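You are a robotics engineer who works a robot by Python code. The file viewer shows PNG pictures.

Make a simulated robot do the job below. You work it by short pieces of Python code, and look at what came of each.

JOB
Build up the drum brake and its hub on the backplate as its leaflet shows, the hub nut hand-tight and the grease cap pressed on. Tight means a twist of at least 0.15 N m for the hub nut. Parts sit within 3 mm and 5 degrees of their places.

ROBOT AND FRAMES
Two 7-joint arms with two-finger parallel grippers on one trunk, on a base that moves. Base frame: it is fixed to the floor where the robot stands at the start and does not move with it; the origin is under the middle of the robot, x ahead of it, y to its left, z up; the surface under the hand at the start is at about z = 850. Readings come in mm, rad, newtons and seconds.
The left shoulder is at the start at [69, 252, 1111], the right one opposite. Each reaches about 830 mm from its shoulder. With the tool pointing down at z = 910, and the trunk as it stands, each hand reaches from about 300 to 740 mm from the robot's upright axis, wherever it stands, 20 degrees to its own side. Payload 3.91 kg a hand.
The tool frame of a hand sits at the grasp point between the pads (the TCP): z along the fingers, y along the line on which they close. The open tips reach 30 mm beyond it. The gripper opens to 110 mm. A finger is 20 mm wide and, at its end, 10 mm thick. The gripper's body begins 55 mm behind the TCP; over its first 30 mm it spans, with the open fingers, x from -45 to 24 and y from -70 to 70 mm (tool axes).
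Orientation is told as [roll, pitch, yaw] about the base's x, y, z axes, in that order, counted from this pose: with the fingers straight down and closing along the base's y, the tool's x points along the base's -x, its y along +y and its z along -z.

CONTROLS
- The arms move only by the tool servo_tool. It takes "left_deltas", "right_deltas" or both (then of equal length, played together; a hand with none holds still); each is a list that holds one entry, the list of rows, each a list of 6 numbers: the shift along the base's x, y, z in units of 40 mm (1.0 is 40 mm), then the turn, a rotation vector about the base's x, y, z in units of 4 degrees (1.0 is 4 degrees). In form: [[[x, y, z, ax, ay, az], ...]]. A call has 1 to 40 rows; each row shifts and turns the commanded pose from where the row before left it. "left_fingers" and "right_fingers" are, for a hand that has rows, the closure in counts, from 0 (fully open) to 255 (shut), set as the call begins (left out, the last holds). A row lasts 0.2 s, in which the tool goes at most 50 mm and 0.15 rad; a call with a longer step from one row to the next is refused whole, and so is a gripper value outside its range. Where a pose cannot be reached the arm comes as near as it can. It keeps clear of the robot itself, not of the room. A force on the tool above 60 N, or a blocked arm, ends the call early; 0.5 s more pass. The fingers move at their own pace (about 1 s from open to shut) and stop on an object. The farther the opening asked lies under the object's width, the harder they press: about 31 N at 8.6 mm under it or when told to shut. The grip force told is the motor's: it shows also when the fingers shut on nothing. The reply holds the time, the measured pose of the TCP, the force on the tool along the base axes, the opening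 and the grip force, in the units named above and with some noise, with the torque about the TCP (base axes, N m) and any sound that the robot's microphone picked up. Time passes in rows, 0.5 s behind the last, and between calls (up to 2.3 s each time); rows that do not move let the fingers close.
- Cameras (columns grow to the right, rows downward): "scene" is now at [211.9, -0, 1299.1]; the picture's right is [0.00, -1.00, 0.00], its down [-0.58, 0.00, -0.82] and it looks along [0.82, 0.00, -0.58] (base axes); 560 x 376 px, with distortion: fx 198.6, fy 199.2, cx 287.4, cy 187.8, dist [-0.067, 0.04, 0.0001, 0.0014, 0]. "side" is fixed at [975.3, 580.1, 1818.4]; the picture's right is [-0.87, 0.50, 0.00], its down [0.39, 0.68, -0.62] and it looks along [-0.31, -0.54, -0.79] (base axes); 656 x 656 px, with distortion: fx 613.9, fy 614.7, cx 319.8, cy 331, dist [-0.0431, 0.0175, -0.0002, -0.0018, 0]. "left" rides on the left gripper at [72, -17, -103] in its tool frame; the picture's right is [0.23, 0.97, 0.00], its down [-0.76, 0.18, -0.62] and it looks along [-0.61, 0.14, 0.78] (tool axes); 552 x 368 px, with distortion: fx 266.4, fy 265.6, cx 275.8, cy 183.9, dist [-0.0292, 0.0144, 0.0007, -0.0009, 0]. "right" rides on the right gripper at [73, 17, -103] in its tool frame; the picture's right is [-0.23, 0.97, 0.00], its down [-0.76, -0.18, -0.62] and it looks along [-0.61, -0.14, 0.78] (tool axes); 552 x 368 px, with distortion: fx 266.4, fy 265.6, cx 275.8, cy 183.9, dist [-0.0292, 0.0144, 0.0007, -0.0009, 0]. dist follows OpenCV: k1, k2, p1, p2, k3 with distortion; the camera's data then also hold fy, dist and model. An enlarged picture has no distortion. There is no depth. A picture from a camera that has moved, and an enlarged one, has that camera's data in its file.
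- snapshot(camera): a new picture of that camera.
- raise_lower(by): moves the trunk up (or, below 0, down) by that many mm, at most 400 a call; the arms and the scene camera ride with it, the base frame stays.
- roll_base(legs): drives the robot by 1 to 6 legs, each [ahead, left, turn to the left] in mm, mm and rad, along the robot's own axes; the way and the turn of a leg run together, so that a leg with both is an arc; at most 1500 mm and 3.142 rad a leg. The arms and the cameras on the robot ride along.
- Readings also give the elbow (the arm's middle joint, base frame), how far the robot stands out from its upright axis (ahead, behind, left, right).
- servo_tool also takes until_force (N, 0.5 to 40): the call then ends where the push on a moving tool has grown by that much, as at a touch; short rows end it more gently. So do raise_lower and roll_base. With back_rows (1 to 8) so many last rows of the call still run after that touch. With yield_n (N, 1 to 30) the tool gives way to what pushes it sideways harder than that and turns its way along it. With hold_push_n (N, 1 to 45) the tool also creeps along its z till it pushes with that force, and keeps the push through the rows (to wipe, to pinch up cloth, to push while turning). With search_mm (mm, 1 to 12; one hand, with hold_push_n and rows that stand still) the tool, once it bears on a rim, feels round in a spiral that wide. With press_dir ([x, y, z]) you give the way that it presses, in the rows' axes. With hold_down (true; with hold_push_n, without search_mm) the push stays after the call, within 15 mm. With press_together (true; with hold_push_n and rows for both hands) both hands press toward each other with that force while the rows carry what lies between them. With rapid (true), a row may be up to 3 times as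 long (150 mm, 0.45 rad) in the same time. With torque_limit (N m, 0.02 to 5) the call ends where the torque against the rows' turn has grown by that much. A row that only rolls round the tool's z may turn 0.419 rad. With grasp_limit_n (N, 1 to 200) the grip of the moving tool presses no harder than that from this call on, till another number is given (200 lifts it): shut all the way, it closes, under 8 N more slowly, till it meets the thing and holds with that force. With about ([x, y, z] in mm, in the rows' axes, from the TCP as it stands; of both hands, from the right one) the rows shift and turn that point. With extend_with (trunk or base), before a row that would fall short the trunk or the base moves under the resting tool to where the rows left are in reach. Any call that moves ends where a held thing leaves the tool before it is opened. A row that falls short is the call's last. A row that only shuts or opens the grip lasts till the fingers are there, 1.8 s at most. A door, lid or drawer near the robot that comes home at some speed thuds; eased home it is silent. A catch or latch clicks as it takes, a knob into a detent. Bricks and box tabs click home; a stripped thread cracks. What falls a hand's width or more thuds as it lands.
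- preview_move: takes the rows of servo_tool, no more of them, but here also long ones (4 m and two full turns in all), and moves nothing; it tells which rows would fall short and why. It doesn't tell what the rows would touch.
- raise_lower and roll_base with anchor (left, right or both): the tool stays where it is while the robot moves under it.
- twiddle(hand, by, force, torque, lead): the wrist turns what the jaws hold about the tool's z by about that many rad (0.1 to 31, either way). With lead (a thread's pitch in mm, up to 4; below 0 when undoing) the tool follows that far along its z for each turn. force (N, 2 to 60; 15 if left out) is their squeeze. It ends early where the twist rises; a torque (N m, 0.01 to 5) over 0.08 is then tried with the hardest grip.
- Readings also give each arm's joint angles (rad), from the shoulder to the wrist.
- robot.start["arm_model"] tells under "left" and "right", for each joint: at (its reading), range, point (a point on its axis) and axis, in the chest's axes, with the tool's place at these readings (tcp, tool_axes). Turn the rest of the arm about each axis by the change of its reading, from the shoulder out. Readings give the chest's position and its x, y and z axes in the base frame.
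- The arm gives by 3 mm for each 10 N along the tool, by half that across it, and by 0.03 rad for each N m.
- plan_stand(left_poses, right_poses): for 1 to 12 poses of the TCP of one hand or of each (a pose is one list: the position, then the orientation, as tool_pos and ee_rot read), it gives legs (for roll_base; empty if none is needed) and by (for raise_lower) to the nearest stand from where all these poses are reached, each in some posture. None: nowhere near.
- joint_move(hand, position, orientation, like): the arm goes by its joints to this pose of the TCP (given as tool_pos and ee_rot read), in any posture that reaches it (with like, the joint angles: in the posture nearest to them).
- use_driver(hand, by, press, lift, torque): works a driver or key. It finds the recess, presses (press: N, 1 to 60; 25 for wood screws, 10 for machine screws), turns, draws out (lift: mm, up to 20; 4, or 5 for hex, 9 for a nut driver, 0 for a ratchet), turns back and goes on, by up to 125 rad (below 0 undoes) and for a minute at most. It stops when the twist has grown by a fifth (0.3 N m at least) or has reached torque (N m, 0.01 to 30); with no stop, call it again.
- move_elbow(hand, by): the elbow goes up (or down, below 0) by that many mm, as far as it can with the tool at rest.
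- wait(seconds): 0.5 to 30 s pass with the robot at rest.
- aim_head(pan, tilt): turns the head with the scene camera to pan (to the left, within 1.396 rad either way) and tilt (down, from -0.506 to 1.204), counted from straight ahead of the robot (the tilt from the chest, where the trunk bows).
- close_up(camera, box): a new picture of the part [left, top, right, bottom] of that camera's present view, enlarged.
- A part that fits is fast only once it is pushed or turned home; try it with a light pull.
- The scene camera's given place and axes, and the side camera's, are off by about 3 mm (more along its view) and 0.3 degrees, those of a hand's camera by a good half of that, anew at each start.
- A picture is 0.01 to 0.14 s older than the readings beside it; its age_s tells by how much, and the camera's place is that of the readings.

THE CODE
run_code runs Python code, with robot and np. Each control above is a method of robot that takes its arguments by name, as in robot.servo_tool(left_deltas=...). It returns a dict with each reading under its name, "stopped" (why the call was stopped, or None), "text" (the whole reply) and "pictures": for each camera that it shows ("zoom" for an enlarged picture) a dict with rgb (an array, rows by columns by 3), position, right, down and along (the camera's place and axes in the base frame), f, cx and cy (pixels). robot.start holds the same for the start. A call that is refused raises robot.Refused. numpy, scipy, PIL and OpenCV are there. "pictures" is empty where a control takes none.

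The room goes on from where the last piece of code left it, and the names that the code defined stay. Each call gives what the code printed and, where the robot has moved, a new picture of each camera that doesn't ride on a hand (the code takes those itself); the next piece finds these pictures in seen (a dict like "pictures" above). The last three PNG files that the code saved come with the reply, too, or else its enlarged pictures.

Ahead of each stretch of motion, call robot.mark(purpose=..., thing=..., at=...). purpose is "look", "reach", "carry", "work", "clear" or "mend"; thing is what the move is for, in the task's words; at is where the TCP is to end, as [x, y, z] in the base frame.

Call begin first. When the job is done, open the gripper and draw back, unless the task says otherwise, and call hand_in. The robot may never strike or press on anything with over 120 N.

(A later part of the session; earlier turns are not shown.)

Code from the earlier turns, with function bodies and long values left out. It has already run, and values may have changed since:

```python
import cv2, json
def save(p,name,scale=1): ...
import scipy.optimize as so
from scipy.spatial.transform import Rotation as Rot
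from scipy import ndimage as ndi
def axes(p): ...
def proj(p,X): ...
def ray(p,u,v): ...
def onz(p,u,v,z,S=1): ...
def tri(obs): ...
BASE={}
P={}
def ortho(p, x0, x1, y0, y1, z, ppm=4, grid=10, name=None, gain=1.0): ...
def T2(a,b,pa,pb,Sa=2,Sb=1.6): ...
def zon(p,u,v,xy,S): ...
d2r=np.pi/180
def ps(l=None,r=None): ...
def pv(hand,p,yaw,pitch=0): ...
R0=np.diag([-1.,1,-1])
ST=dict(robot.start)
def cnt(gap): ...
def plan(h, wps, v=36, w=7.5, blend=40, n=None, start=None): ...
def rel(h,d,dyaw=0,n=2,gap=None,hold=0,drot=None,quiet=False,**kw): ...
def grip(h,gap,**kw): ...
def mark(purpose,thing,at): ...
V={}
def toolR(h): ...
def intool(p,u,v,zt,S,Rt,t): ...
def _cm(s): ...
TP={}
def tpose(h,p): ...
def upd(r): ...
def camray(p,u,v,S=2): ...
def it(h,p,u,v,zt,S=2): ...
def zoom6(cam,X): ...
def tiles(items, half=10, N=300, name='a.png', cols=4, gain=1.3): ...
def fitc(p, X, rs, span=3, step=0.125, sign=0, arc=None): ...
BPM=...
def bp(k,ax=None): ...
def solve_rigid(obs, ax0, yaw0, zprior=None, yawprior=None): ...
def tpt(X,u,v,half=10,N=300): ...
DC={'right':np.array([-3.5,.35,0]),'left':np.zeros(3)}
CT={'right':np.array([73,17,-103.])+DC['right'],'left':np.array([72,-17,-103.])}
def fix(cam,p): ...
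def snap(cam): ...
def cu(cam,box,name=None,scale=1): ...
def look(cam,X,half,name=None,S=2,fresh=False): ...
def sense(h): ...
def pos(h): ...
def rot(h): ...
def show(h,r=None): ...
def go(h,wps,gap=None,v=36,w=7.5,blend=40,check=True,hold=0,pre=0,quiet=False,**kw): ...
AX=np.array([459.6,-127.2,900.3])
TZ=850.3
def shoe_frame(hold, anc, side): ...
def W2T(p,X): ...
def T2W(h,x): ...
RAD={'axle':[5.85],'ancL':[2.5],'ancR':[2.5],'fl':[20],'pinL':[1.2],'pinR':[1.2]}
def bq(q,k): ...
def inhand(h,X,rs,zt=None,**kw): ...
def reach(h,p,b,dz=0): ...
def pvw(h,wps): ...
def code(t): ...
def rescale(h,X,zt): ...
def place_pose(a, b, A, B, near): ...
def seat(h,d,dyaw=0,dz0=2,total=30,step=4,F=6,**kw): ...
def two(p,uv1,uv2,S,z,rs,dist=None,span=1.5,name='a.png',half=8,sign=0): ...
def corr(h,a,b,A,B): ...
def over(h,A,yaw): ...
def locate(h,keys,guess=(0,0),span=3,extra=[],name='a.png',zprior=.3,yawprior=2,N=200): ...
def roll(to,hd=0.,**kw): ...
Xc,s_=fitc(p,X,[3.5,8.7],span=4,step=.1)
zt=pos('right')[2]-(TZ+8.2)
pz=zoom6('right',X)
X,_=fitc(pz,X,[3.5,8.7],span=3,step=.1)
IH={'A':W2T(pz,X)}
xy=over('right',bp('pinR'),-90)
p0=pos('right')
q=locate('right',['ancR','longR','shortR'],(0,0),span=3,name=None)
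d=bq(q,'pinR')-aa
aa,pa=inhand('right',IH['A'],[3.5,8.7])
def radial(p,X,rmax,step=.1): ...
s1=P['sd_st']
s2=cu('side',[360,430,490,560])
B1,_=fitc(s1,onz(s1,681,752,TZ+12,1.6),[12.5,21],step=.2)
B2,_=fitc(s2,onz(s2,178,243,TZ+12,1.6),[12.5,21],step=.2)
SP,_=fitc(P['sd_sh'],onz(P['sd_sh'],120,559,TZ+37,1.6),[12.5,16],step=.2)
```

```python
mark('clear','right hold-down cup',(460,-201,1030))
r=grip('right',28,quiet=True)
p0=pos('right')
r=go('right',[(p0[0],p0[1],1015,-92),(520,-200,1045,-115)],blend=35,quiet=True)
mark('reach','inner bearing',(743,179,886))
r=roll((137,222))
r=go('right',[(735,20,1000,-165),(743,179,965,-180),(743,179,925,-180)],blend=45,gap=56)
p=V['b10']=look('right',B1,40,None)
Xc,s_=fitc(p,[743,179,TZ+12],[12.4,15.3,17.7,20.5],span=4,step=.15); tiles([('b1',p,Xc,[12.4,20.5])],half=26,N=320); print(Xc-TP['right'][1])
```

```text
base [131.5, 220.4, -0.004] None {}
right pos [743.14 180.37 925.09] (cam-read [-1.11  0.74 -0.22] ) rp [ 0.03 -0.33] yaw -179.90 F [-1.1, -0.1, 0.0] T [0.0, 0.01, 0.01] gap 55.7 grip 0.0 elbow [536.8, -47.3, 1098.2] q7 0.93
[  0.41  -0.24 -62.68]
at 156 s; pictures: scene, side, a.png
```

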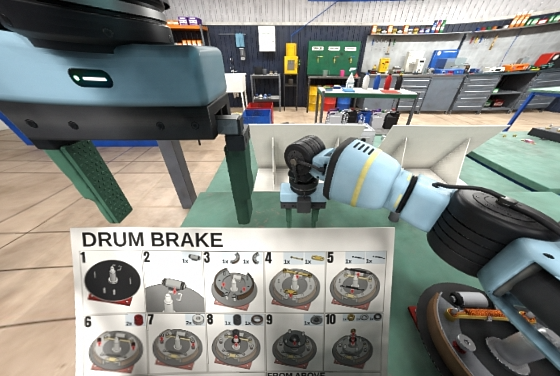

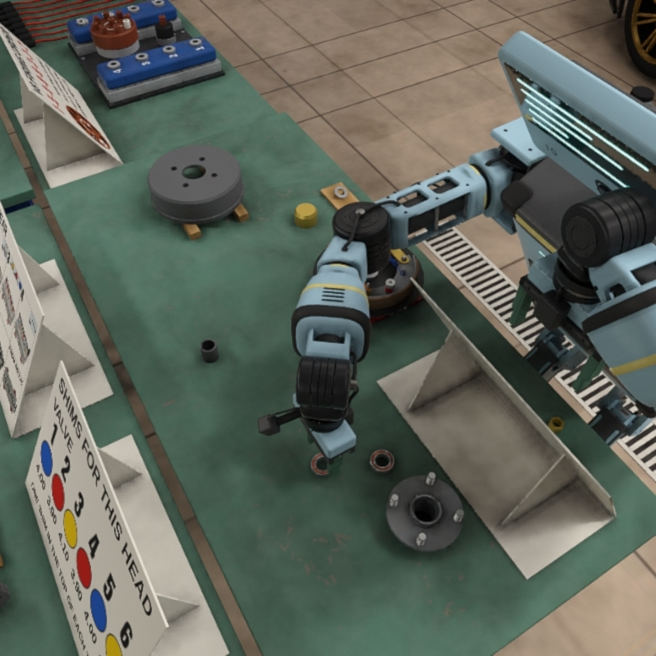

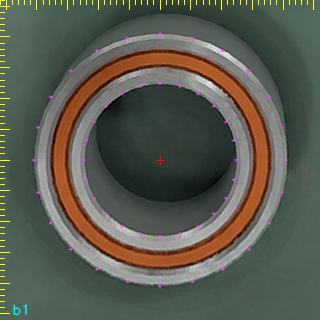

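```python
p0=pos('right'); d=Xc-TP['right'][1]
r=go('right',[(p0[0]+d[0],p0[1]+d[1],886.3,-180)],v=18,quiet=True)
r=grip('right',0,grasp_limit_n=30)
assert 38<ST['right_finger_gap']<43
zt=pos('right')[2]-(TZ+12); BR=[12.4,15.3,17.7,20.5]
X=T2W('right',[0,0,zt]); pz=look('right',X,26); X,_=fitc(pz,X,BR,span=3,step=.15); IH={'A':W2T(pz,X)}; print(IH)
xy=over('right',bp('axle'),-180)
mark('carry','inner bearing',(*xy,944))
p0=pos('right')
r=go('right',[(p0[0],p0[1],950,-180),(690,-10,1040,-180),(xy[0]+10,xy[1]+4,1062,-180),(*xy,1048,-180),(*xy,1038,-180)],v=32,blend=45)
def ring_axle(h,rs,keys,guess=(0,0),half=26):
    W=T2W(h,IH['A']); pa=look(h,W,half); aa,_=fitc(pa,W,rs,span=1.5,step=.15)
    q=locate(h,keys,guess,span=3.5); d=bq(q,'axle')-aa; print('slip',W2T(pa,aa)-IH['A'],'axle top - ring',d); return d,q,aa,pa
save(BASE['right'],'b.png',1.5)
```

```text
right pos [744.01 180.6  885.99] (cam-read [ 0.42  0.4  -1.41] ) rp [0.01 0.33] yaw -179.89 F [-0.1, 0.4, 0.1] T [0.0, -0.01, -0.01] gap 39.9 grip 31.9 elbow [536.0, -45.5, 1075.8] q7 0.93
   {'right_mean force': [-0.02, -0.04, 0.01]}
{'A': array([-1.05,  0.15, 23.69])}
right pos [ 458.54 -127.95 1036.64] (cam-read [0.89 0.3  0.48] ) rp [0.09 0.04] yaw -180.43 F [-0.1, 0.4, -1.1] T [0.01, -0.06, -0.02] gap 39.9 grip 30.8 elbow [273.9, -357.8, 1132.3] q7 1.01
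at 162 s; pictures: scene, side, b.png
```

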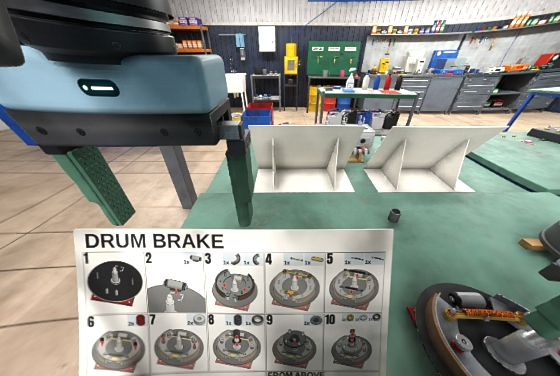

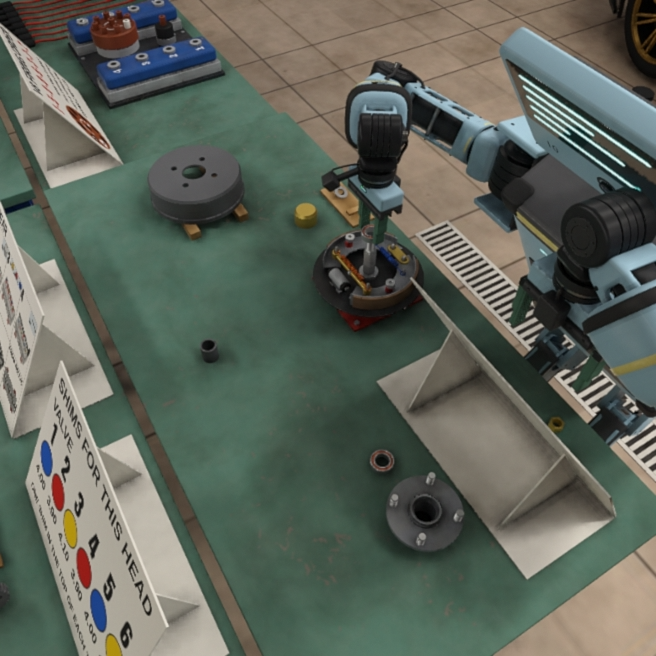

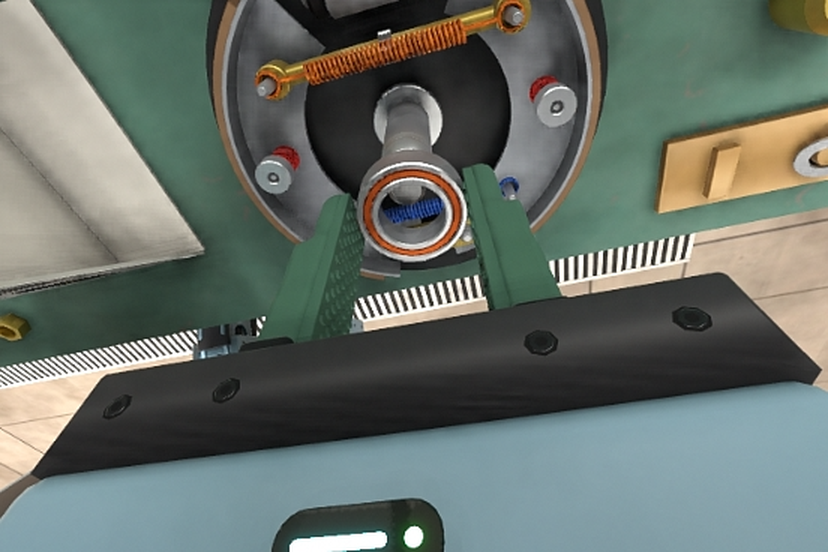

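```python
BPM['cupL']=(0,74,42.3); BPM['cupR']=(0,-74,42.3); RAD['cupL']=RAD['cupR']=[3.5,8.7]
d,q,aa,pa=ring_axle('right',BR,['cupL','cupR','longL','longR','fl'])
assert np.linalg.norm(d[:2])<3.5
r=rel('right',[d[0],d[1],-3],n=1,quiet=True)
r=rel('right',[0,0,-28],n=5,until_force=4)
d,q,aa,pa=ring_axle('right',BR,['axle','cupL','cupR','longL'])
tiles([('ring',pa,aa,[12.4,20.5])],half=26,N=320,name='b.png')
```

```text
backplate [ 458.53 -125.45  899.15    0.47] res [0.06 0.56 0.17 1.02 0.5 ]
slip [0.   0.15 0.  ] axle top - ring [  0.56   2.67 -20.04]
right pos [ 460.83 -125.08 1006.73] (cam-read [-0.15  0.43 -1.15] ) rp [ 0.09 -0.03] yaw -180.45 F [-0.1, -0.2, -0.4] T [0.03, 0.01, -0.01] gap 39.9 grip 31.3 elbow [275.2, -358.4, 1129.9] q7 1.00
backplate [ 459.22 -125.89  899.11    0.5 ] res [0.31 0.07 0.17 0.07]
slip [-0.15  0.15  0.  ] axle top - ring [-0.3  -0.7  10.64]
at 164 s; pictures: scene, side, a.png, b.png
```

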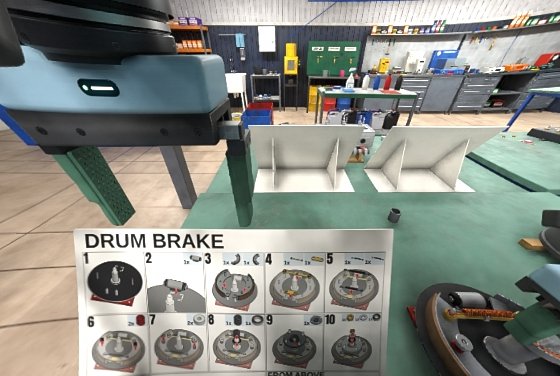

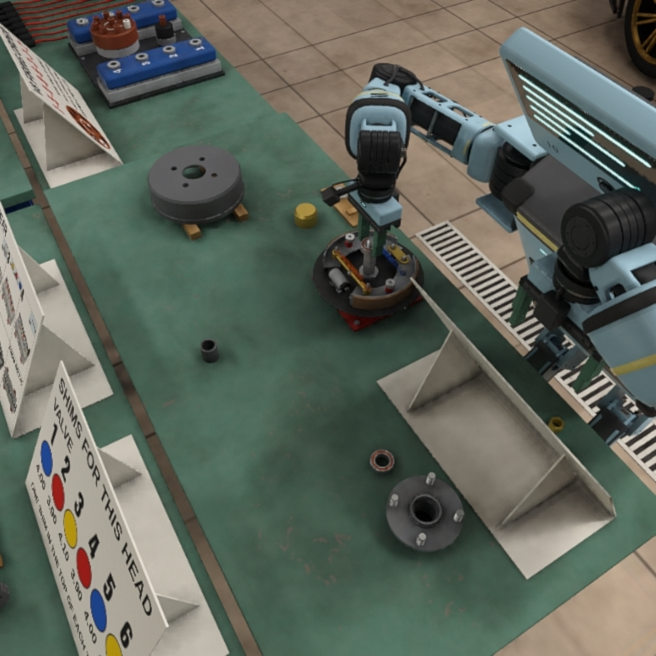

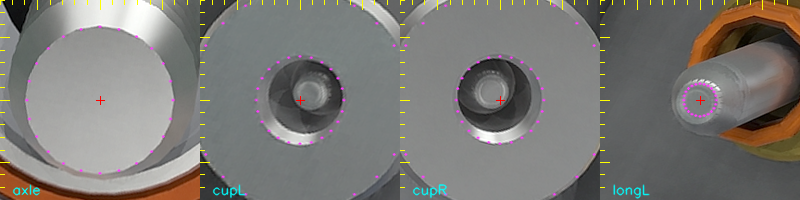

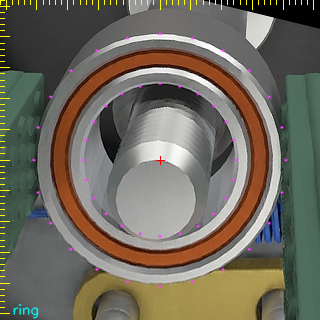

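```python
r=seat('right',d,0,dz0=1,total=67,step=5,F=10)
V['s23']=look('side',bp((0,0,30)),70,'c.png',1.1)
```

```text
right pos [ 460.91 -125.76  944.73] (cam-read [ 0.42 -0.12 -1.34] ) rp [0.09 0.11] yaw -180.43 F [-0.3, -0.1, -0.3] T [-0.06, 0.02, 0.0] gap 39.9 grip 30.6 elbow [263.2, -364.4, 1118.0] q7 0.98
  STOPPED: stopped in row 16 (right hand): the force on the tool changed by as much as was asked; the commanded pose now 
  went down 62.0
at 168 s; pictures: scene, side, c.png
```

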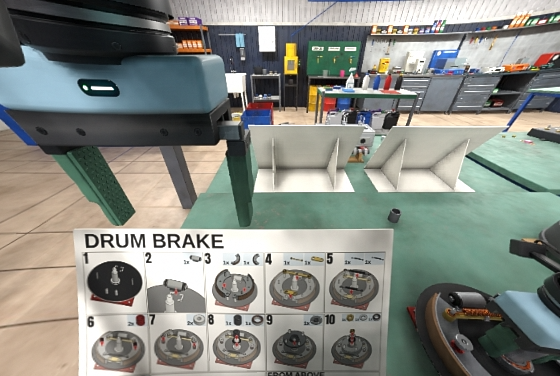

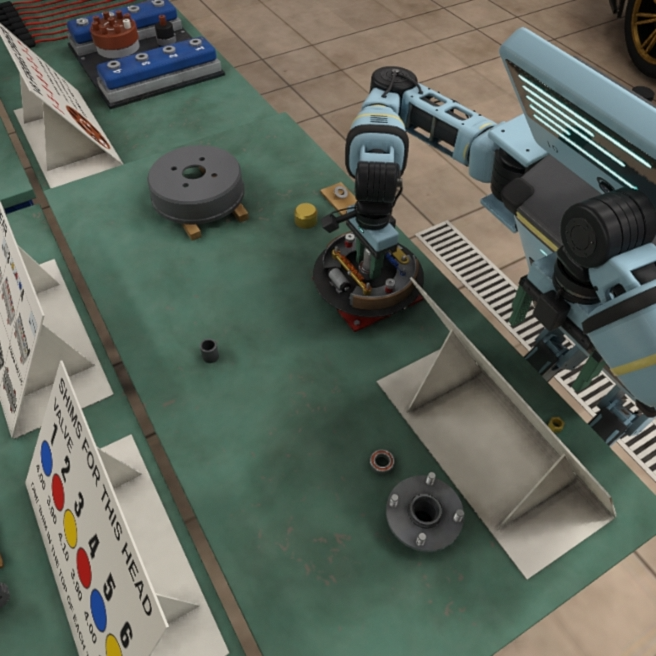

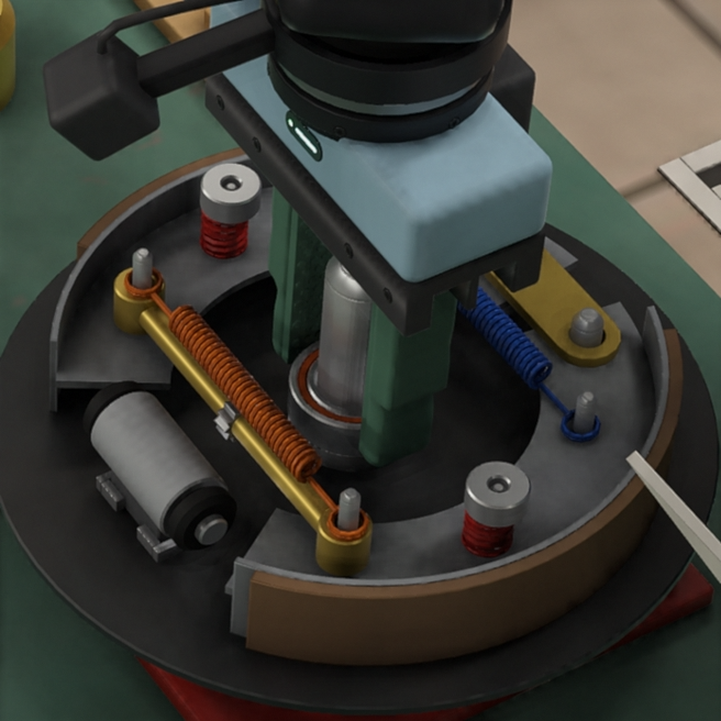

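```python
mark('clear','inner bearing',(461,-126,1040))
r=grip('right',49,quiet=True)
X=np.array([816.3,-130,TZ+36.5])
mark('reach','spacer',(X[0],X[1],902))
p0=pos('right')
print(pvw('right',[(X[0],X[1],900,-180)]))
r=go('right',[(p0[0],p0[1],1060,-180),(700,-129,1020,-180),(X[0],X[1],970,-180),(X[0],X[1],940,-180)],blend=25)
p=V['spc']=look('right',X,35,None)
Xc,s_=fitc(p,X,[12.4,16.1],span=4,step=.15); tiles([('spacer',p,Xc,[12.4,16.1])],half=22,N=300); print(Xc-TP['right'][1])
```

```text
every row is in reach
right pos [ 815.53 -129.85  940.16] (cam-read [-0.95  0.3  -0.67] ) rp [ 0.04 -0.06] yaw -179.83 F [0.6, 0.3, 0.7] T [0.01, -0.01, -0.01] gap 48.6 grip 0.0 elbow [511.9, -166.0, 1104.1] q7 0.21
[  0.2    1.2  -53.03]
at 172 s; pictures: scene, side, a.png
```

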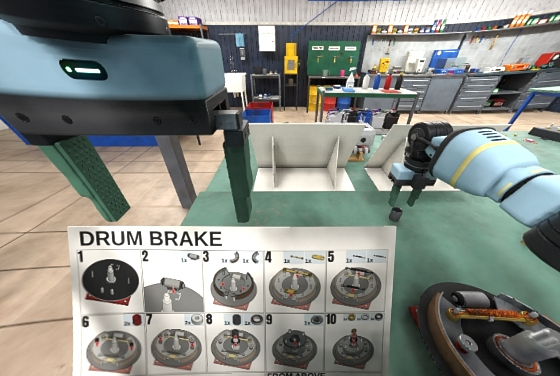

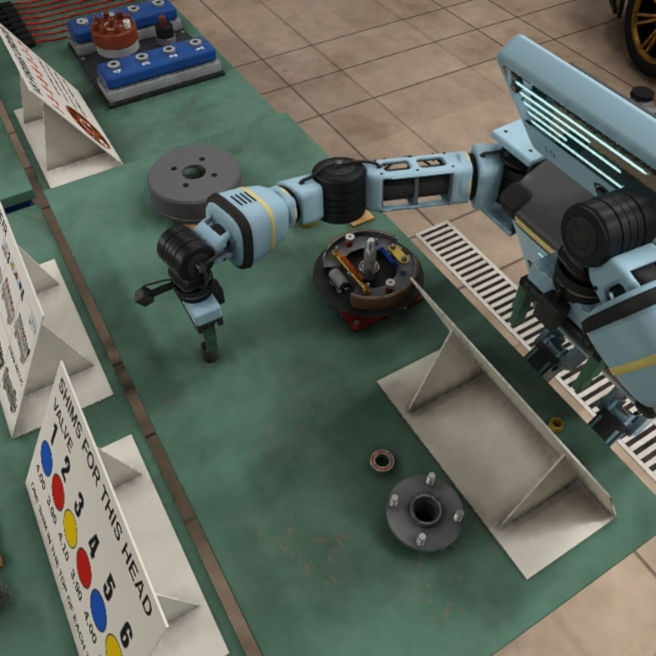

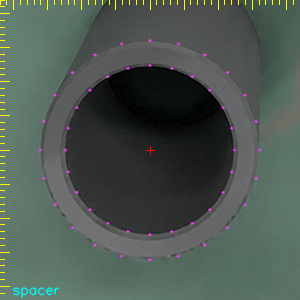

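```python
p0=pos('right'); d=Xc-TP['right'][1]
r=go('right',[(p0[0]+d[0],p0[1]+d[1],901,-180)],v=18,gap=44,quiet=True)
r=grip('right',0,grasp_limit_n=25)
assert 29<ST['right_finger_gap']<34
zt=pos('right')[2]-(TZ+36.5); SR=[12.4,16.1]
X=T2W('right',[0,0,zt]); pz=look('right',X,22); X,_=fitc(pz,X,SR,span=3,step=.15); IH={'A':W2T(pz,X)}; print(IH)
xy=over('right',bp('axle'),-180)+[0,1]
mark('carry','spacer',(*xy,971))
p0=pos('right')
r=go('right',[(p0[0],p0[1],960,-180),(600,-127,1078,-180),(*xy,1078,-180),(*xy,1051,-180)],v=32,blend=40)
d,q,aa,pa=ring_axle('right',SR,['cupL','cupR','longL','fl'] if 0 else ['cupL','cupR','longL','shortR'],half=22)
```

```text
right pos [ 815.48 -129.52  900.22] (cam-read [ 0.76 -0.64 -0.37] ) rp [-0.02 -0.09] yaw -179.86 F [-1.1, -0.3, 0.7] T [0.01, -0.02, -0.01] gap 31.1 grip 23.5 elbow [509.6, -168.7, 1086.6] q7 0.22
   {'right_mean force': [0.01, 0.06, -0.2]}
{'A': array([ 1.05,  0.15, 13.41])}
right pos [ 459.01 -125.72 1050.88] (cam-read [-1.19  0.56 -1.25] ) rp [-0.33  0.04] yaw -180.31 F [-1.0, 0.7, -0.7] T [0.0, 0.02, 0.02] gap 31.1 grip 24.1 elbow [281.2, -359.9, 1139.9] q7 1.02
backplate [ 458.02 -124.97  898.77    0.58] res [0.42 0.04 0.13 0.37]
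slip [-0.   -0.15  0.  ] axle top - ring [ -1.43   0.4  -44.07]
at 178 s; pictures: scene, side, a.png
```

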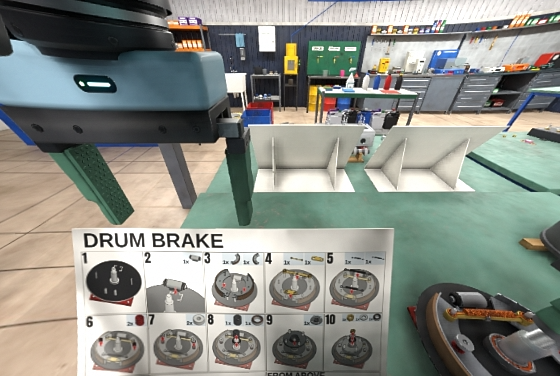

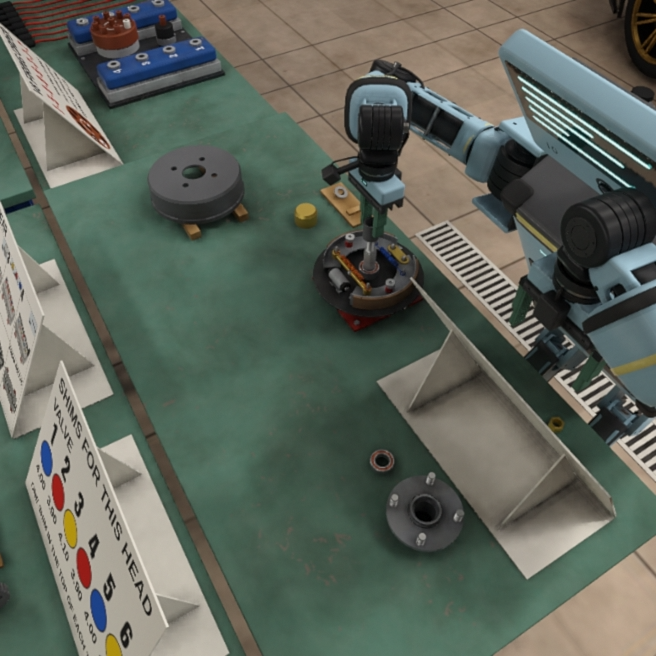

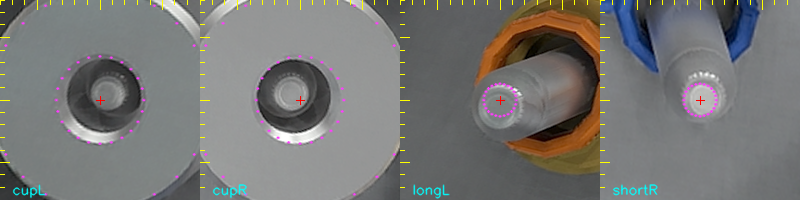

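```python
r=seat('right',(-1.5,-.1),0,dz0=3,total=85,step=5,F=10)
V['s24']=look('side',bp((0,0,40)),70,'c.png',1.1)
```

```text
right pos [ 458.26 -127.15  971.68] (cam-read [0.32 0.09 1.36] ) rp [-0.19  0.15] yaw -180.31 F [0.6, -0.1, 1.6] T [-0.03, -0.04, 0.0] gap 31.1 grip 23.9 elbow [263.8, -362.9, 1122.2] q7 0.98
  STOPPED: stopped in row 19 (right hand): the force on the tool changed by as much as was asked; the commanded pose now 
  went down 79.2
at 183 s; pictures: scene, side, c.png
```

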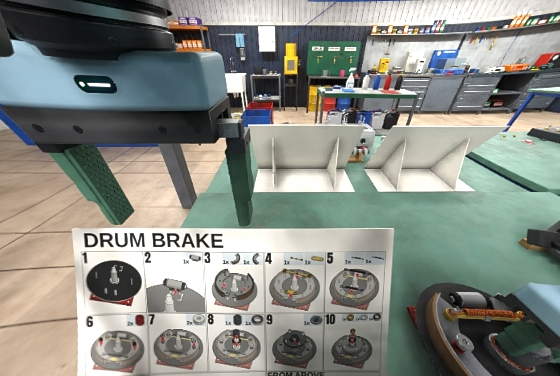

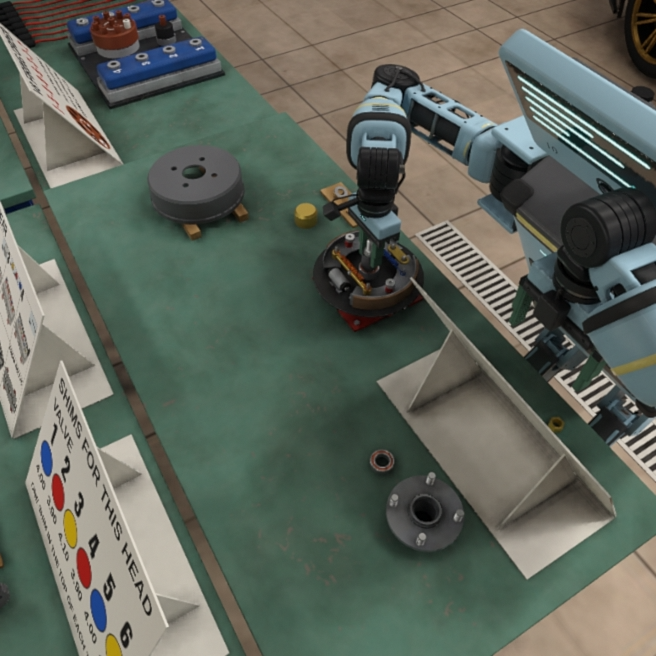

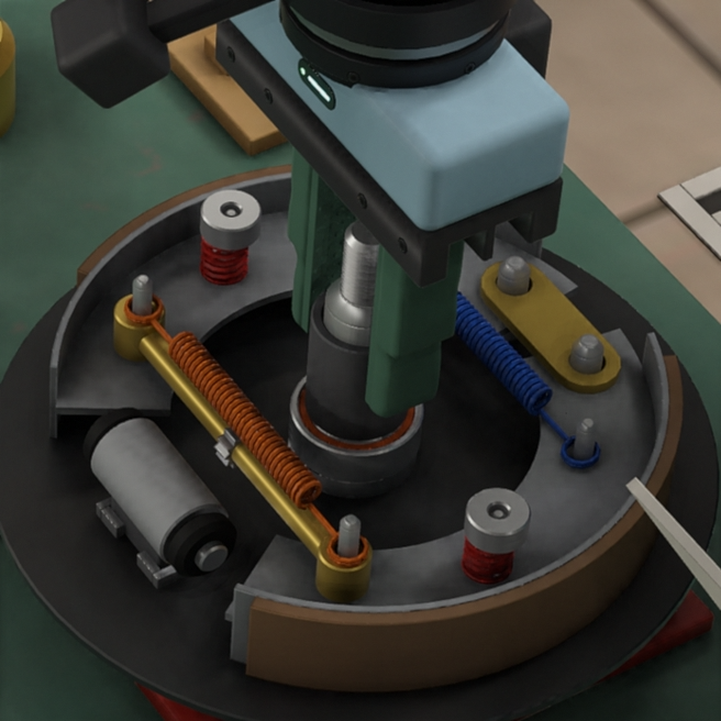

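```python
s=V['hubside']
for z in (915,922,930):
    S4=np.array([onz(s,*uv,z,1.3) for uv in [(458,123),(161,298),(384,616),(689,425)]]); c=S4.mean(0); print(z,c,np.linalg.norm(S4-c,axis=1),np.degrees(np.arctan2(*(S4-c).T[1::-1])))
mark('clear','spacer',(458,-127,1105))
r=grip('right',44,quiet=True)
r=upd(robot.raise_lower(by=125)); show('right',r); show('left'); print(ST['chest position'],ST['chest axes'],ST['trunk travel left (down, up)'])
assert pos('right')[2]>1060
mark('reach','hub',(654,350,935))
r=roll((115,-45)); show('right'); show('left')
```

```text
915 [651.62 340.01 915.  ] [50.5  50.68 50.63 50.78] [-133.96  -44.3    45.93  135.86]
922 [654.17 341.87 922.  ] [50.1  50.29 50.24 50.38] [-133.96  -44.3    45.93  135.86]
930 [657.08 344.01 930.  ] [49.66 49.84 49.79 49.93] [-133.96  -44.3    45.93  135.86]
right pos [ 458.05 -126.1  1095.99] (cam-read [ 0.9  -0.2  -1.42] ) rp [-0.48  0.08] yaw -180.32 F [1.0, 0.6, 0.1] T [0.01, 0.0, 0.0] gap 44.1 grip 0.2 elbow [254.3, -348.9, 1214.6] q7 0.93
left pos [ 487.62  319.2  1325.56] (cam-read [ 1.64  0.61 -0.88] ) rp [-0.14  0.08] yaw 0.15 F [0.1, 0.7, 1.0] T [0.01, 0.01, -0.05] gap 110.2 grip 0.0 elbow [435.4, 588.6, 1373.5] q7 -1.67
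[126.2, 218.3, 1257.2] [[0.9875, 0.0004, -0.1579], [-0.0004, 1.0, 0.0], [0.1579, 0.0, 0.9875]] [-508.0, 6.0]
base [120.5, -46.5, 0.0] None {}
right pos [ 439.7  -390.75 1097.1 ] (cam-read [-1.61 -0.29 -0.61] ) rp [-0.35  0.23] yaw -180.51 F [-0.4, 0.5, 0.5] T [0.0, -0.01, 0.02] gap 44.1 grip 0.0 elbow [234.4, -613.3, 1214.3] q7 0.93
left pos [ 471.89   56.91 1327.36] (cam-read [ 1.37 -0.17 -0.68] ) rp [-0.17 -0.16] yaw -0.05 F [-0.9, 0.4, -0.4] T [-0.02, -0.02, -0.02] gap 110.2 grip 0.1 elbow [417.8, 324.8, 1374.9] q7 -1.67
at 188 s; pictures: scene, side
```

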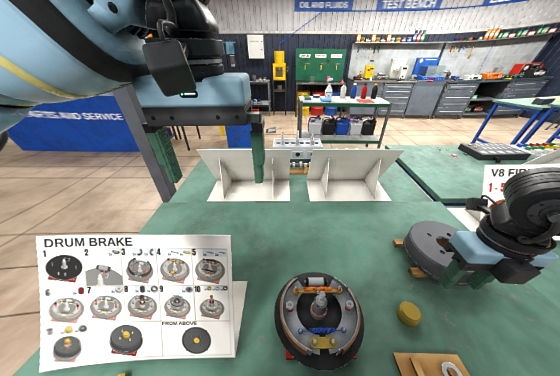

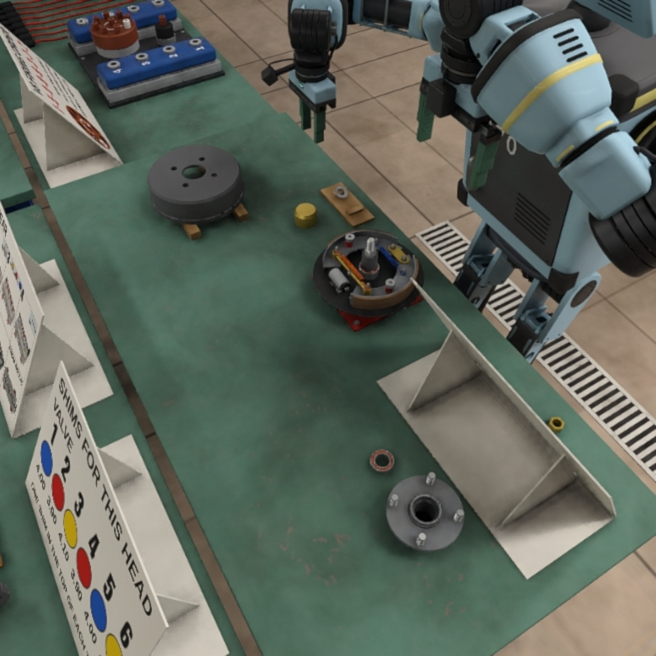

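```python
V['lf1']=look('left',T2W('left',[0,55,25]),22,'a.png',1.5)
V['lf2']=look('left',T2W('left',[0,-55,25]),22,'b.png',1.5)
save(BASE['right'],'c.png',1.3)
for k in ('lf1','lf2'):
    print([np.round((proj(V[k],T2W('left',[x,55 if k=='lf1' else -55,30]))+.5)*1.5-.5).tolist() for x in (10,-10)])
```

```text
[[452.0, 141.0], [347.0, 339.0]]
[[436.0, 141.0], [436.0, 360.0]]
at 188 s; pictures: a.png, b.png, c.png
```

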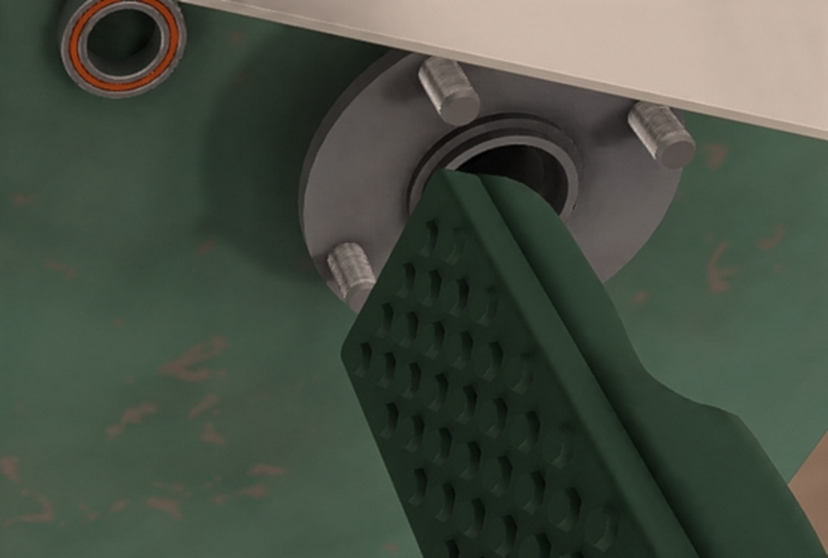

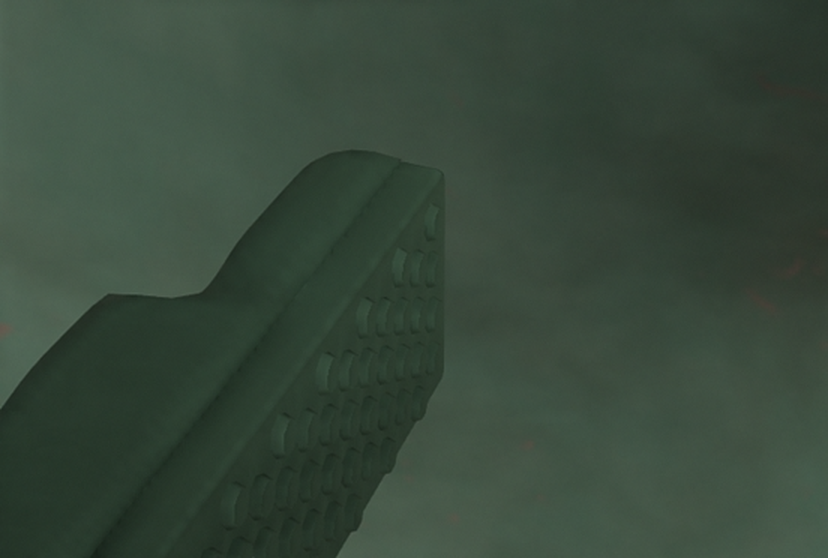

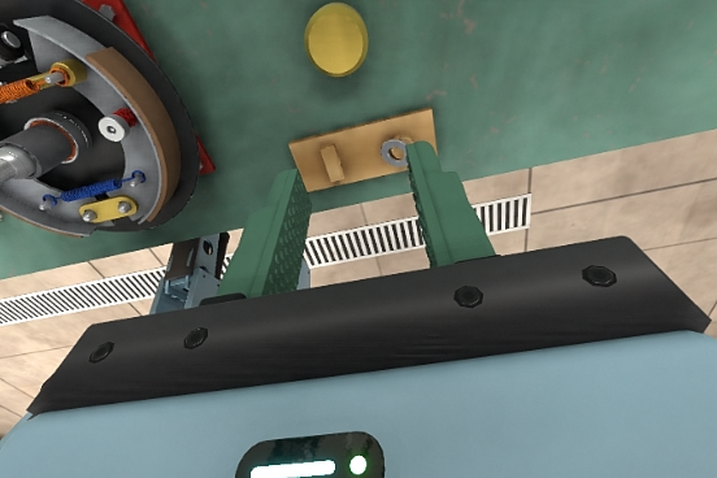

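```python
Rt,t=TP['left']; A=np.zeros((3,3)); b=np.zeros(3); L=[]
for k,uv,X in [('lf1',(443,168),(9.8,55.9,30)),('lf1',(341,356),(-9.8,55.9,30)),('lf2',(443,171),(9.8,-55.9,30)),('lf2',(443,378),(-9.8,-55.9,30))]:
    d=ray(V[k],(uv[0]+.5)/1.5-.5,(uv[1]+.5)/1.5-.5)@Rt; M=np.eye(3)-np.outer(d,d); A+=M; b+=M@np.array(X); L.append((M,np.array(X)))
C=np.linalg.solve(A,b); print('left camera in tool',C,[round(float(np.linalg.norm(M@(C-X))),2) for M,X in L])
DC['left']=C-np.array([72,-17,-103.]); CT['left']=C; sense('left'); print(DC)
pL=look('left',(655,344,915),90); hub_=tri([(V['hubside'],458,123,1.3),(fix('left',dict(V['lf1'])),459,108,1.5)]); print('stud top',hub_)
print('second stud',tri([(V['hubside'],689,425,1.3),(fix('left',dict(V['lf1'])),678,153,1.5)]))
r=roll((120,-52),hd=-20*d2r); show('left'); show('right'); print(ST['chest position'],ST['chest axes'])
print(pvw('left',[(655,344,1200,90),(655,344,930,90)]))
print(pvw('left',[(655,224,1200,90),(653,224,882,90)]))
print(pvw('left',[(460,-127,1200,90),(460,-127,985,90)]))
```

```text
left camera in tool [  75.47  -17.76 -105.48] [0.1, 0.12, 0.03, 0.04]
{'right': array([-3.5 ,  0.35,  0.  ]), 'left': array([ 3.47, -0.76, -2.48])}
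stud top (array([622.64, 308.18, 929.91]), array([0.08, 0.08]))
second stud (array([621.47, 378.97, 930.67]), array([0.06, 0.06]))
base [115.4, -52.0, -0.344] None {}
left pos [ 483.36  -75.9  1327.37] (cam-read [1.73 0.21 0.15] ) rp [-0.13 -0.2 ] yaw -19.88 F [-0.1, 0.2, -0.2] T [0.0, 0.01, -0.01] gap 110.2 grip 0.1 elbow [522.8, 193.8, 1373.7] q7 -1.67
right pos [ 301.8  -484.3  1096.31] (cam-read [-0.79  0.99 -0.58] ) rp [-0.31  0.26] yaw -200.28 F [-0.5, 0.0, -0.6] T [-0.01, -0.02, 0.01] gap 44.1 grip 0.0 elbow [33.3, -625.7, 1219.0] q7 0.93
[108.3, -47.8, 1257.2] [[0.9282, -0.3375, -0.1566], [0.3417, 0.9398, -0.0003], [0.1472, -0.0533, 0.9877]]
every row is in reach
every row is in reach
every row is in reach
at 190 s; pictures: scene, side, 910_zoom.png
```

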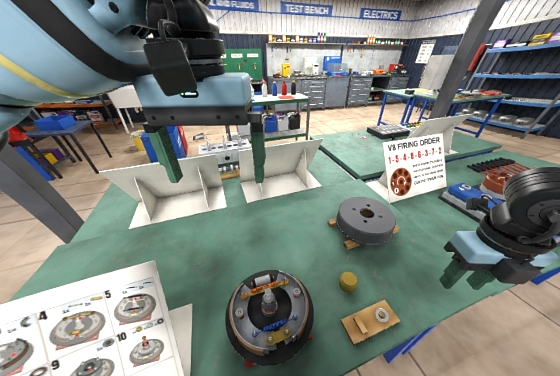

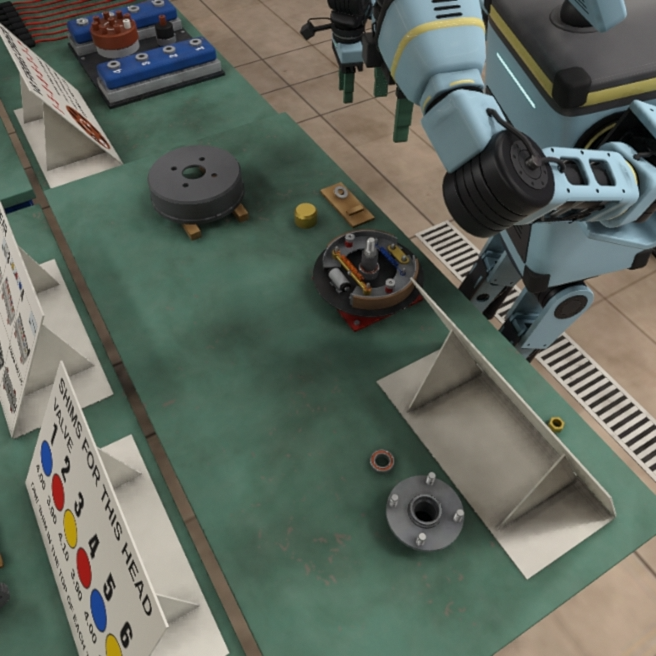

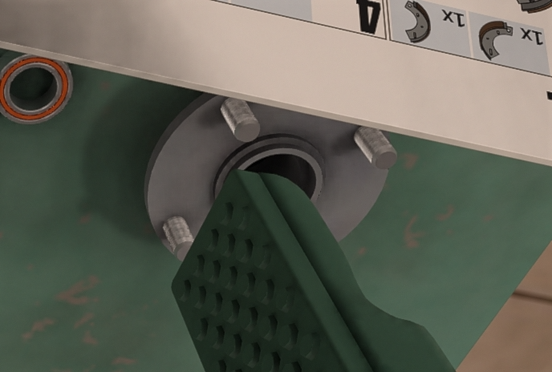

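```python
HC=np.array([657,344.]); s=V['hubside']
print('pilot top',zon(s,410,399,HC,1.3),'step',zon(s,406,408,HC,1.3),'flange',zon(s,403,426,HC,1.3))
def shoulder(h):
    A=np.array(ST['chest axes']); return np.array(ST['chest position'])+20*A[0]+(252 if h=='left' else -252)*A[1]
def elbow_for(S,W,sw):
    v=W-S; L=np.linalg.norm(v); v=v/L; a=(L*L+334**2-309**2)/(2*L); o=np.sqrt(334**2-a*a)
    up=np.array([0,0,1.])-v*v[2]; up/=np.linalg.norm(up); out=np.cross(up,v)
    return S+v*a+o*(np.cos(sw*d2r)*out+np.sin(sw*d2r)*up)
def swivel(h):
    S=shoulder(h); W=pos(h)+[0,0,190]; v=(W-S)/np.linalg.norm(W-S); e=np.array(ST[h+'_elbow'])-S; e-=v*(e@v)
    up=np.array([0,0,1.])-v*v[2]; up/=np.linalg.norm(up); return np.degrees(np.arcsin(e@up/np.linalg.norm(e)))
def clear(E,W):
    T=np.array([[527,y,1114] for y in np.linspace(76,500,86)]); Q=np.array([E+(W-E)*k for k in np.linspace(0,1,32)])
    return float(np.linalg.norm(T[:,None]-Q[None],axis=2).min())
S=shoulder('left'); print(S)
for W in ([657,344,1220],[657,344,1130],[653,224,1076]): print(W,[(sw,round(clear(elbow_for(S,np.array(W,float),sw),np.array(W,float)))) for sw in (-10,0,15,30,45,55)])
r=go('left',[(640,250,1215,60),(657,344,1140,90),(657,344,1045,90)],gap=66,blend=60)
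print('swivel',swivel('left'),'clear',clear(np.array(ST['left_elbow']),pos('left')+[0,0,190]),ST['left_joint angles'])
V['hb0']=look('left',(657,344,915),80,'a.png',1.6)
```

```text
pilot top [656.95 344.06 911.75] step [657.04 343.94 907.18] flange [656.7  344.41 898.82]
[ 212.97  182.28 1253.99]
[657, 344, 1220] [(-10, 96), (0, 113), (15, 136), (30, 151), (45, 161), (55, 164)]
[657, 344, 1130] [(-10, 26), (0, 42), (15, 65), (30, 84), (45, 99), (55, 106)]
[653, 224, 1076] [(-10, 13), (0, 8), (15, 38), (30, 62), (45, 80), (55, 88)]
left pos [ 656.98  342.8  1043.77] (cam-read [-0.05 -1.2   0.54] ) rp [-0.03 -0.12] yaw 90.03 F [0.5, -1.1, -0.6] T [-0.01, -0.01, 0.01] gap 66.2 grip 0.0 elbow [376.6, 473.8, 1256.2] q7 -1.04
swivel 3.325893863343795 clear 129.79300025105206 [1.871, 1.494, -1.787, 1.679, -1.567, 1.499, -1.038]
at 194 s; pictures: scene, side, a.png
```

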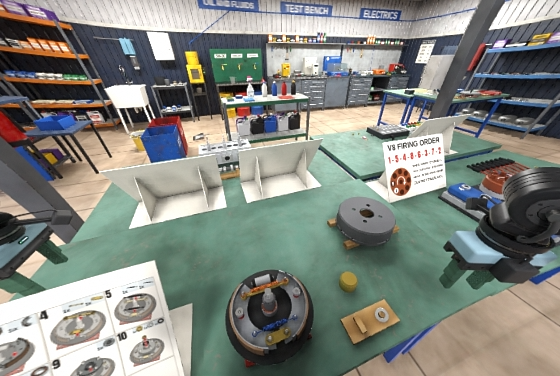

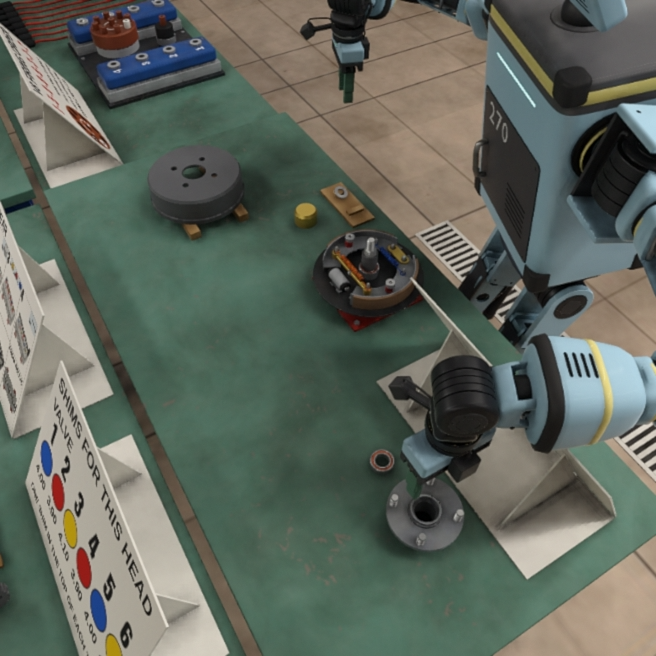

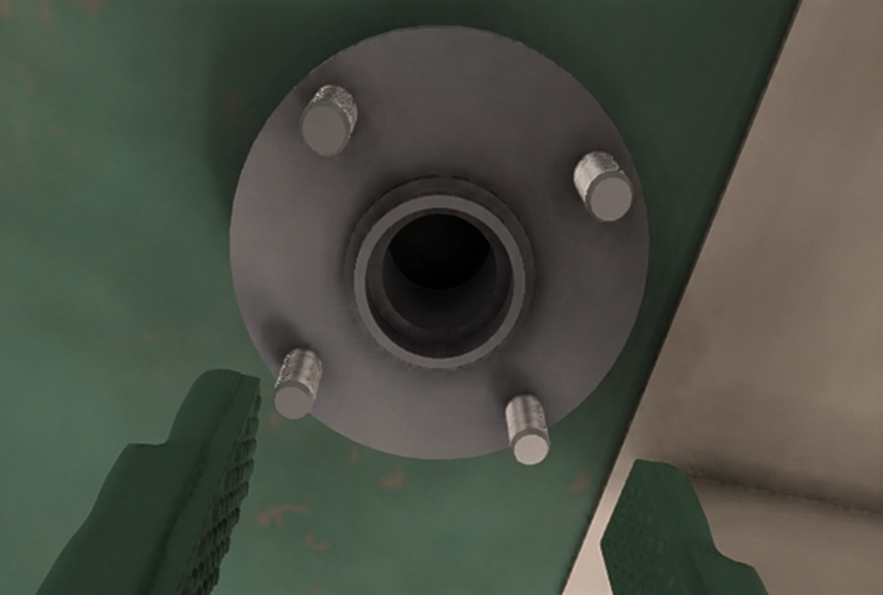

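```python
p=V['hb0']
for z in (908,911,914):
    a,sa=fitc(p,np.r_[HC,z],[21,25],span=4,step=.2); b,sb=fitc(s,np.r_[HC,z],[21,25],span=4,step=.2); print(z,a,b,radial(p,a,32))
for z in (897,900,903):
    a,sa=fitc(p,np.r_[HC,z],[62],span=5,step=.3); print('flange',z,a,radial(p,a,66,.2)[-3:])
for z in (902,905,908):
    a,sa=fitc(p,np.r_[HC,z],[28.5],span=4,step=.2,arc=np.arange(170,370,5)); print('step',z,a)
r=upd(robot.move_elbow(hand='left',by=125)); show('left',r)
print('swivel',swivel('left'),ST['left_joint angles'])
print(pvw('left',[(657,344,930,90)]))
```

```text
908 [657.2 345.  908. ] [655.2 342.6 908. ] [21.1, 24.2]
911 [657.4 344.  911. ] [656.4 343.4 911. ] [20.8, 23.9]
914 [657.8 343.2 914. ] [657.4 344.2 914. ] [20.6, 23.7]
flange 897 [656.1 345.8 897. ] [33.7, 60.5, 61.5]
flange 900 [655.8 345.8 900. ] [23.3, 26.7]
flange 903 [659.1 341.  903. ] [33.3, 57.1, 61.7]
step 902 [658. 346. 902.]
step 905 [653.4 348.  905. ]
step 908 [653.8 348.  908. ]
left pos [ 656.76  342.87 1045.91] (cam-read [1.73 0.34 0.23] ) rp [-0.1   0.02] yaw 90.01 F [-0.5, -0.3, -1.4] T [0.01, 0.0, 0.01] gap 66.2 grip 0.0 elbow [378.2, 467.1, 1278.5] q7 -1.04
   {'left hand out of reach, approached as far as the arm can': 'row 1'}
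swivel 8.698200745720705 [2.389, 1.449, -2.395, 1.665, -1.508, 1.419, -1.044]
every row is in reach
at 196 s; pictures: scene, side
```

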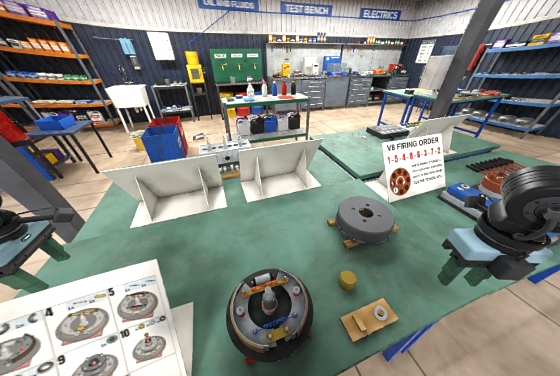

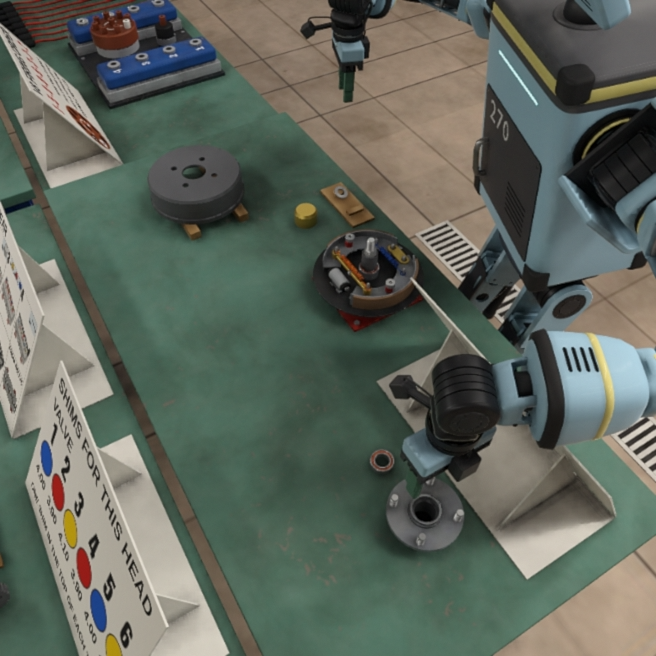

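```python
AM=robot.start['arm_model']
def fk(h,q,chest=None):
    m=AM[h]; R=np.eye(3); t=np.zeros(3); pts=[]
    for i in range(7):
        p=np.array(m['point'][i]); pts.append(R@p+t); Ri=Rot.from_rotvec(np.array(m['axis'][i])/np.linalg.norm(m['axis'][i])*(q[i]-m['at'][i])).as_matrix()
        t=t+R@(p-Ri@p); R=R@Ri
    cp,cA=chest if chest is not None else (np.array(ST['chest position']),np.array(ST['chest axes']).T)
    return cp+cA@(R@np.array(m['tcp'])+t),cA@R@np.array(m['tool_axes']).T,[cp+cA@x for x in pts]
t_,R_,pts=fk('left',ST['left_joint angles']); print(t_,pos('left'),pts[3],pts[5])
def ik(h,X,yaw,q0,chest=None,cost=None,pitch=0,margin=.15):
    Rd=Rot.from_euler('ZY',[yaw,pitch],degrees=True).as_matrix()@R0; rg=np.array(AM[h]['range'])+[margin,-margin]
    def f(q):
        t,R,pts=fk(h,q,chest); return np.r_[t-X,300*Rot.from_matrix(R@Rd.T).as_rotvec(),cost(q,pts) if cost else .3*(q-q0)]
    s=so.least_squares(f,np.clip(q0,rg[:,0]+1e-3,rg[:,1]-1e-3),bounds=(rg[:,0],rg[:,1]),max_nfev=120); t,R,pts=fk(h,s.x,chest)
    return s.x,float(np.linalg.norm(s.fun[:6])),pts
rng=np.random.default_rng(0); rg=np.array(AM['left']['range'])
for X in ([657,344,935],[653,224,884]):
    out=[]
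    for k in range(14):
        q0=np.array(ST['left_joint angles']) if k==0 else rng.uniform(rg[:,0],rg[:,1])
        q,e,pts=ik('left',np.array(X,float),90,q0,cost=lambda q,pts:[.02*(1500-pts[3][2])])
        if e<2 and not any(np.abs(q-o).max()<.2 for o in out): out.append(q); print(X,q,'elbow',pts[3],'clear %.0f'%clear(pts[3],pts[5]))
```

```text
[ 656.07  343.28 1045.18] [ 656.76  342.87 1045.91] [ 378.18  470.46 1279.42] [ 655.8   343.26 1235.18]
[657, 344, 935] [ 2.06  1.35 -2.42  1.57 -1.49  1.07 -1.05] elbow [ 406.55  452.32 1269.03] clear 75
[657, 344, 935] [ 2.06  0.24  2.42  1.57 -2.11 -0.71  0.51] elbow [ 530.4   172.08 1347.73] clear 119
[657, 344, 935] [-0.79  2.4  -0.24  1.57  2.71 -0.51  1.55] elbow [ 484.22  327.74 1380.09] clear 114
[657, 344, 935] [ 2.06  0.24  2.42  1.57  1.03  0.71 -2.63] elbow [ 530.36  172.03 1347.84] clear 119
[653, 224, 884] [ 1.88  1.06 -2.42  1.63 -1.51  0.88 -0.71] elbow [ 475.02  384.79 1268.17] clear 66
[653, 224, 884] [ 1.88 -0.1   2.42  1.63  1.37  0.75 -2.59] elbow [ 516.23   58.13 1295.46] clear 86
[653, 224, 884] [ 1.88  1.06 -2.42  1.63  1.63 -0.88  2.43] elbow [ 475.12  384.67 1268.15] clear 66
at 196 s; pictures: none, as the robot has not moved
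```

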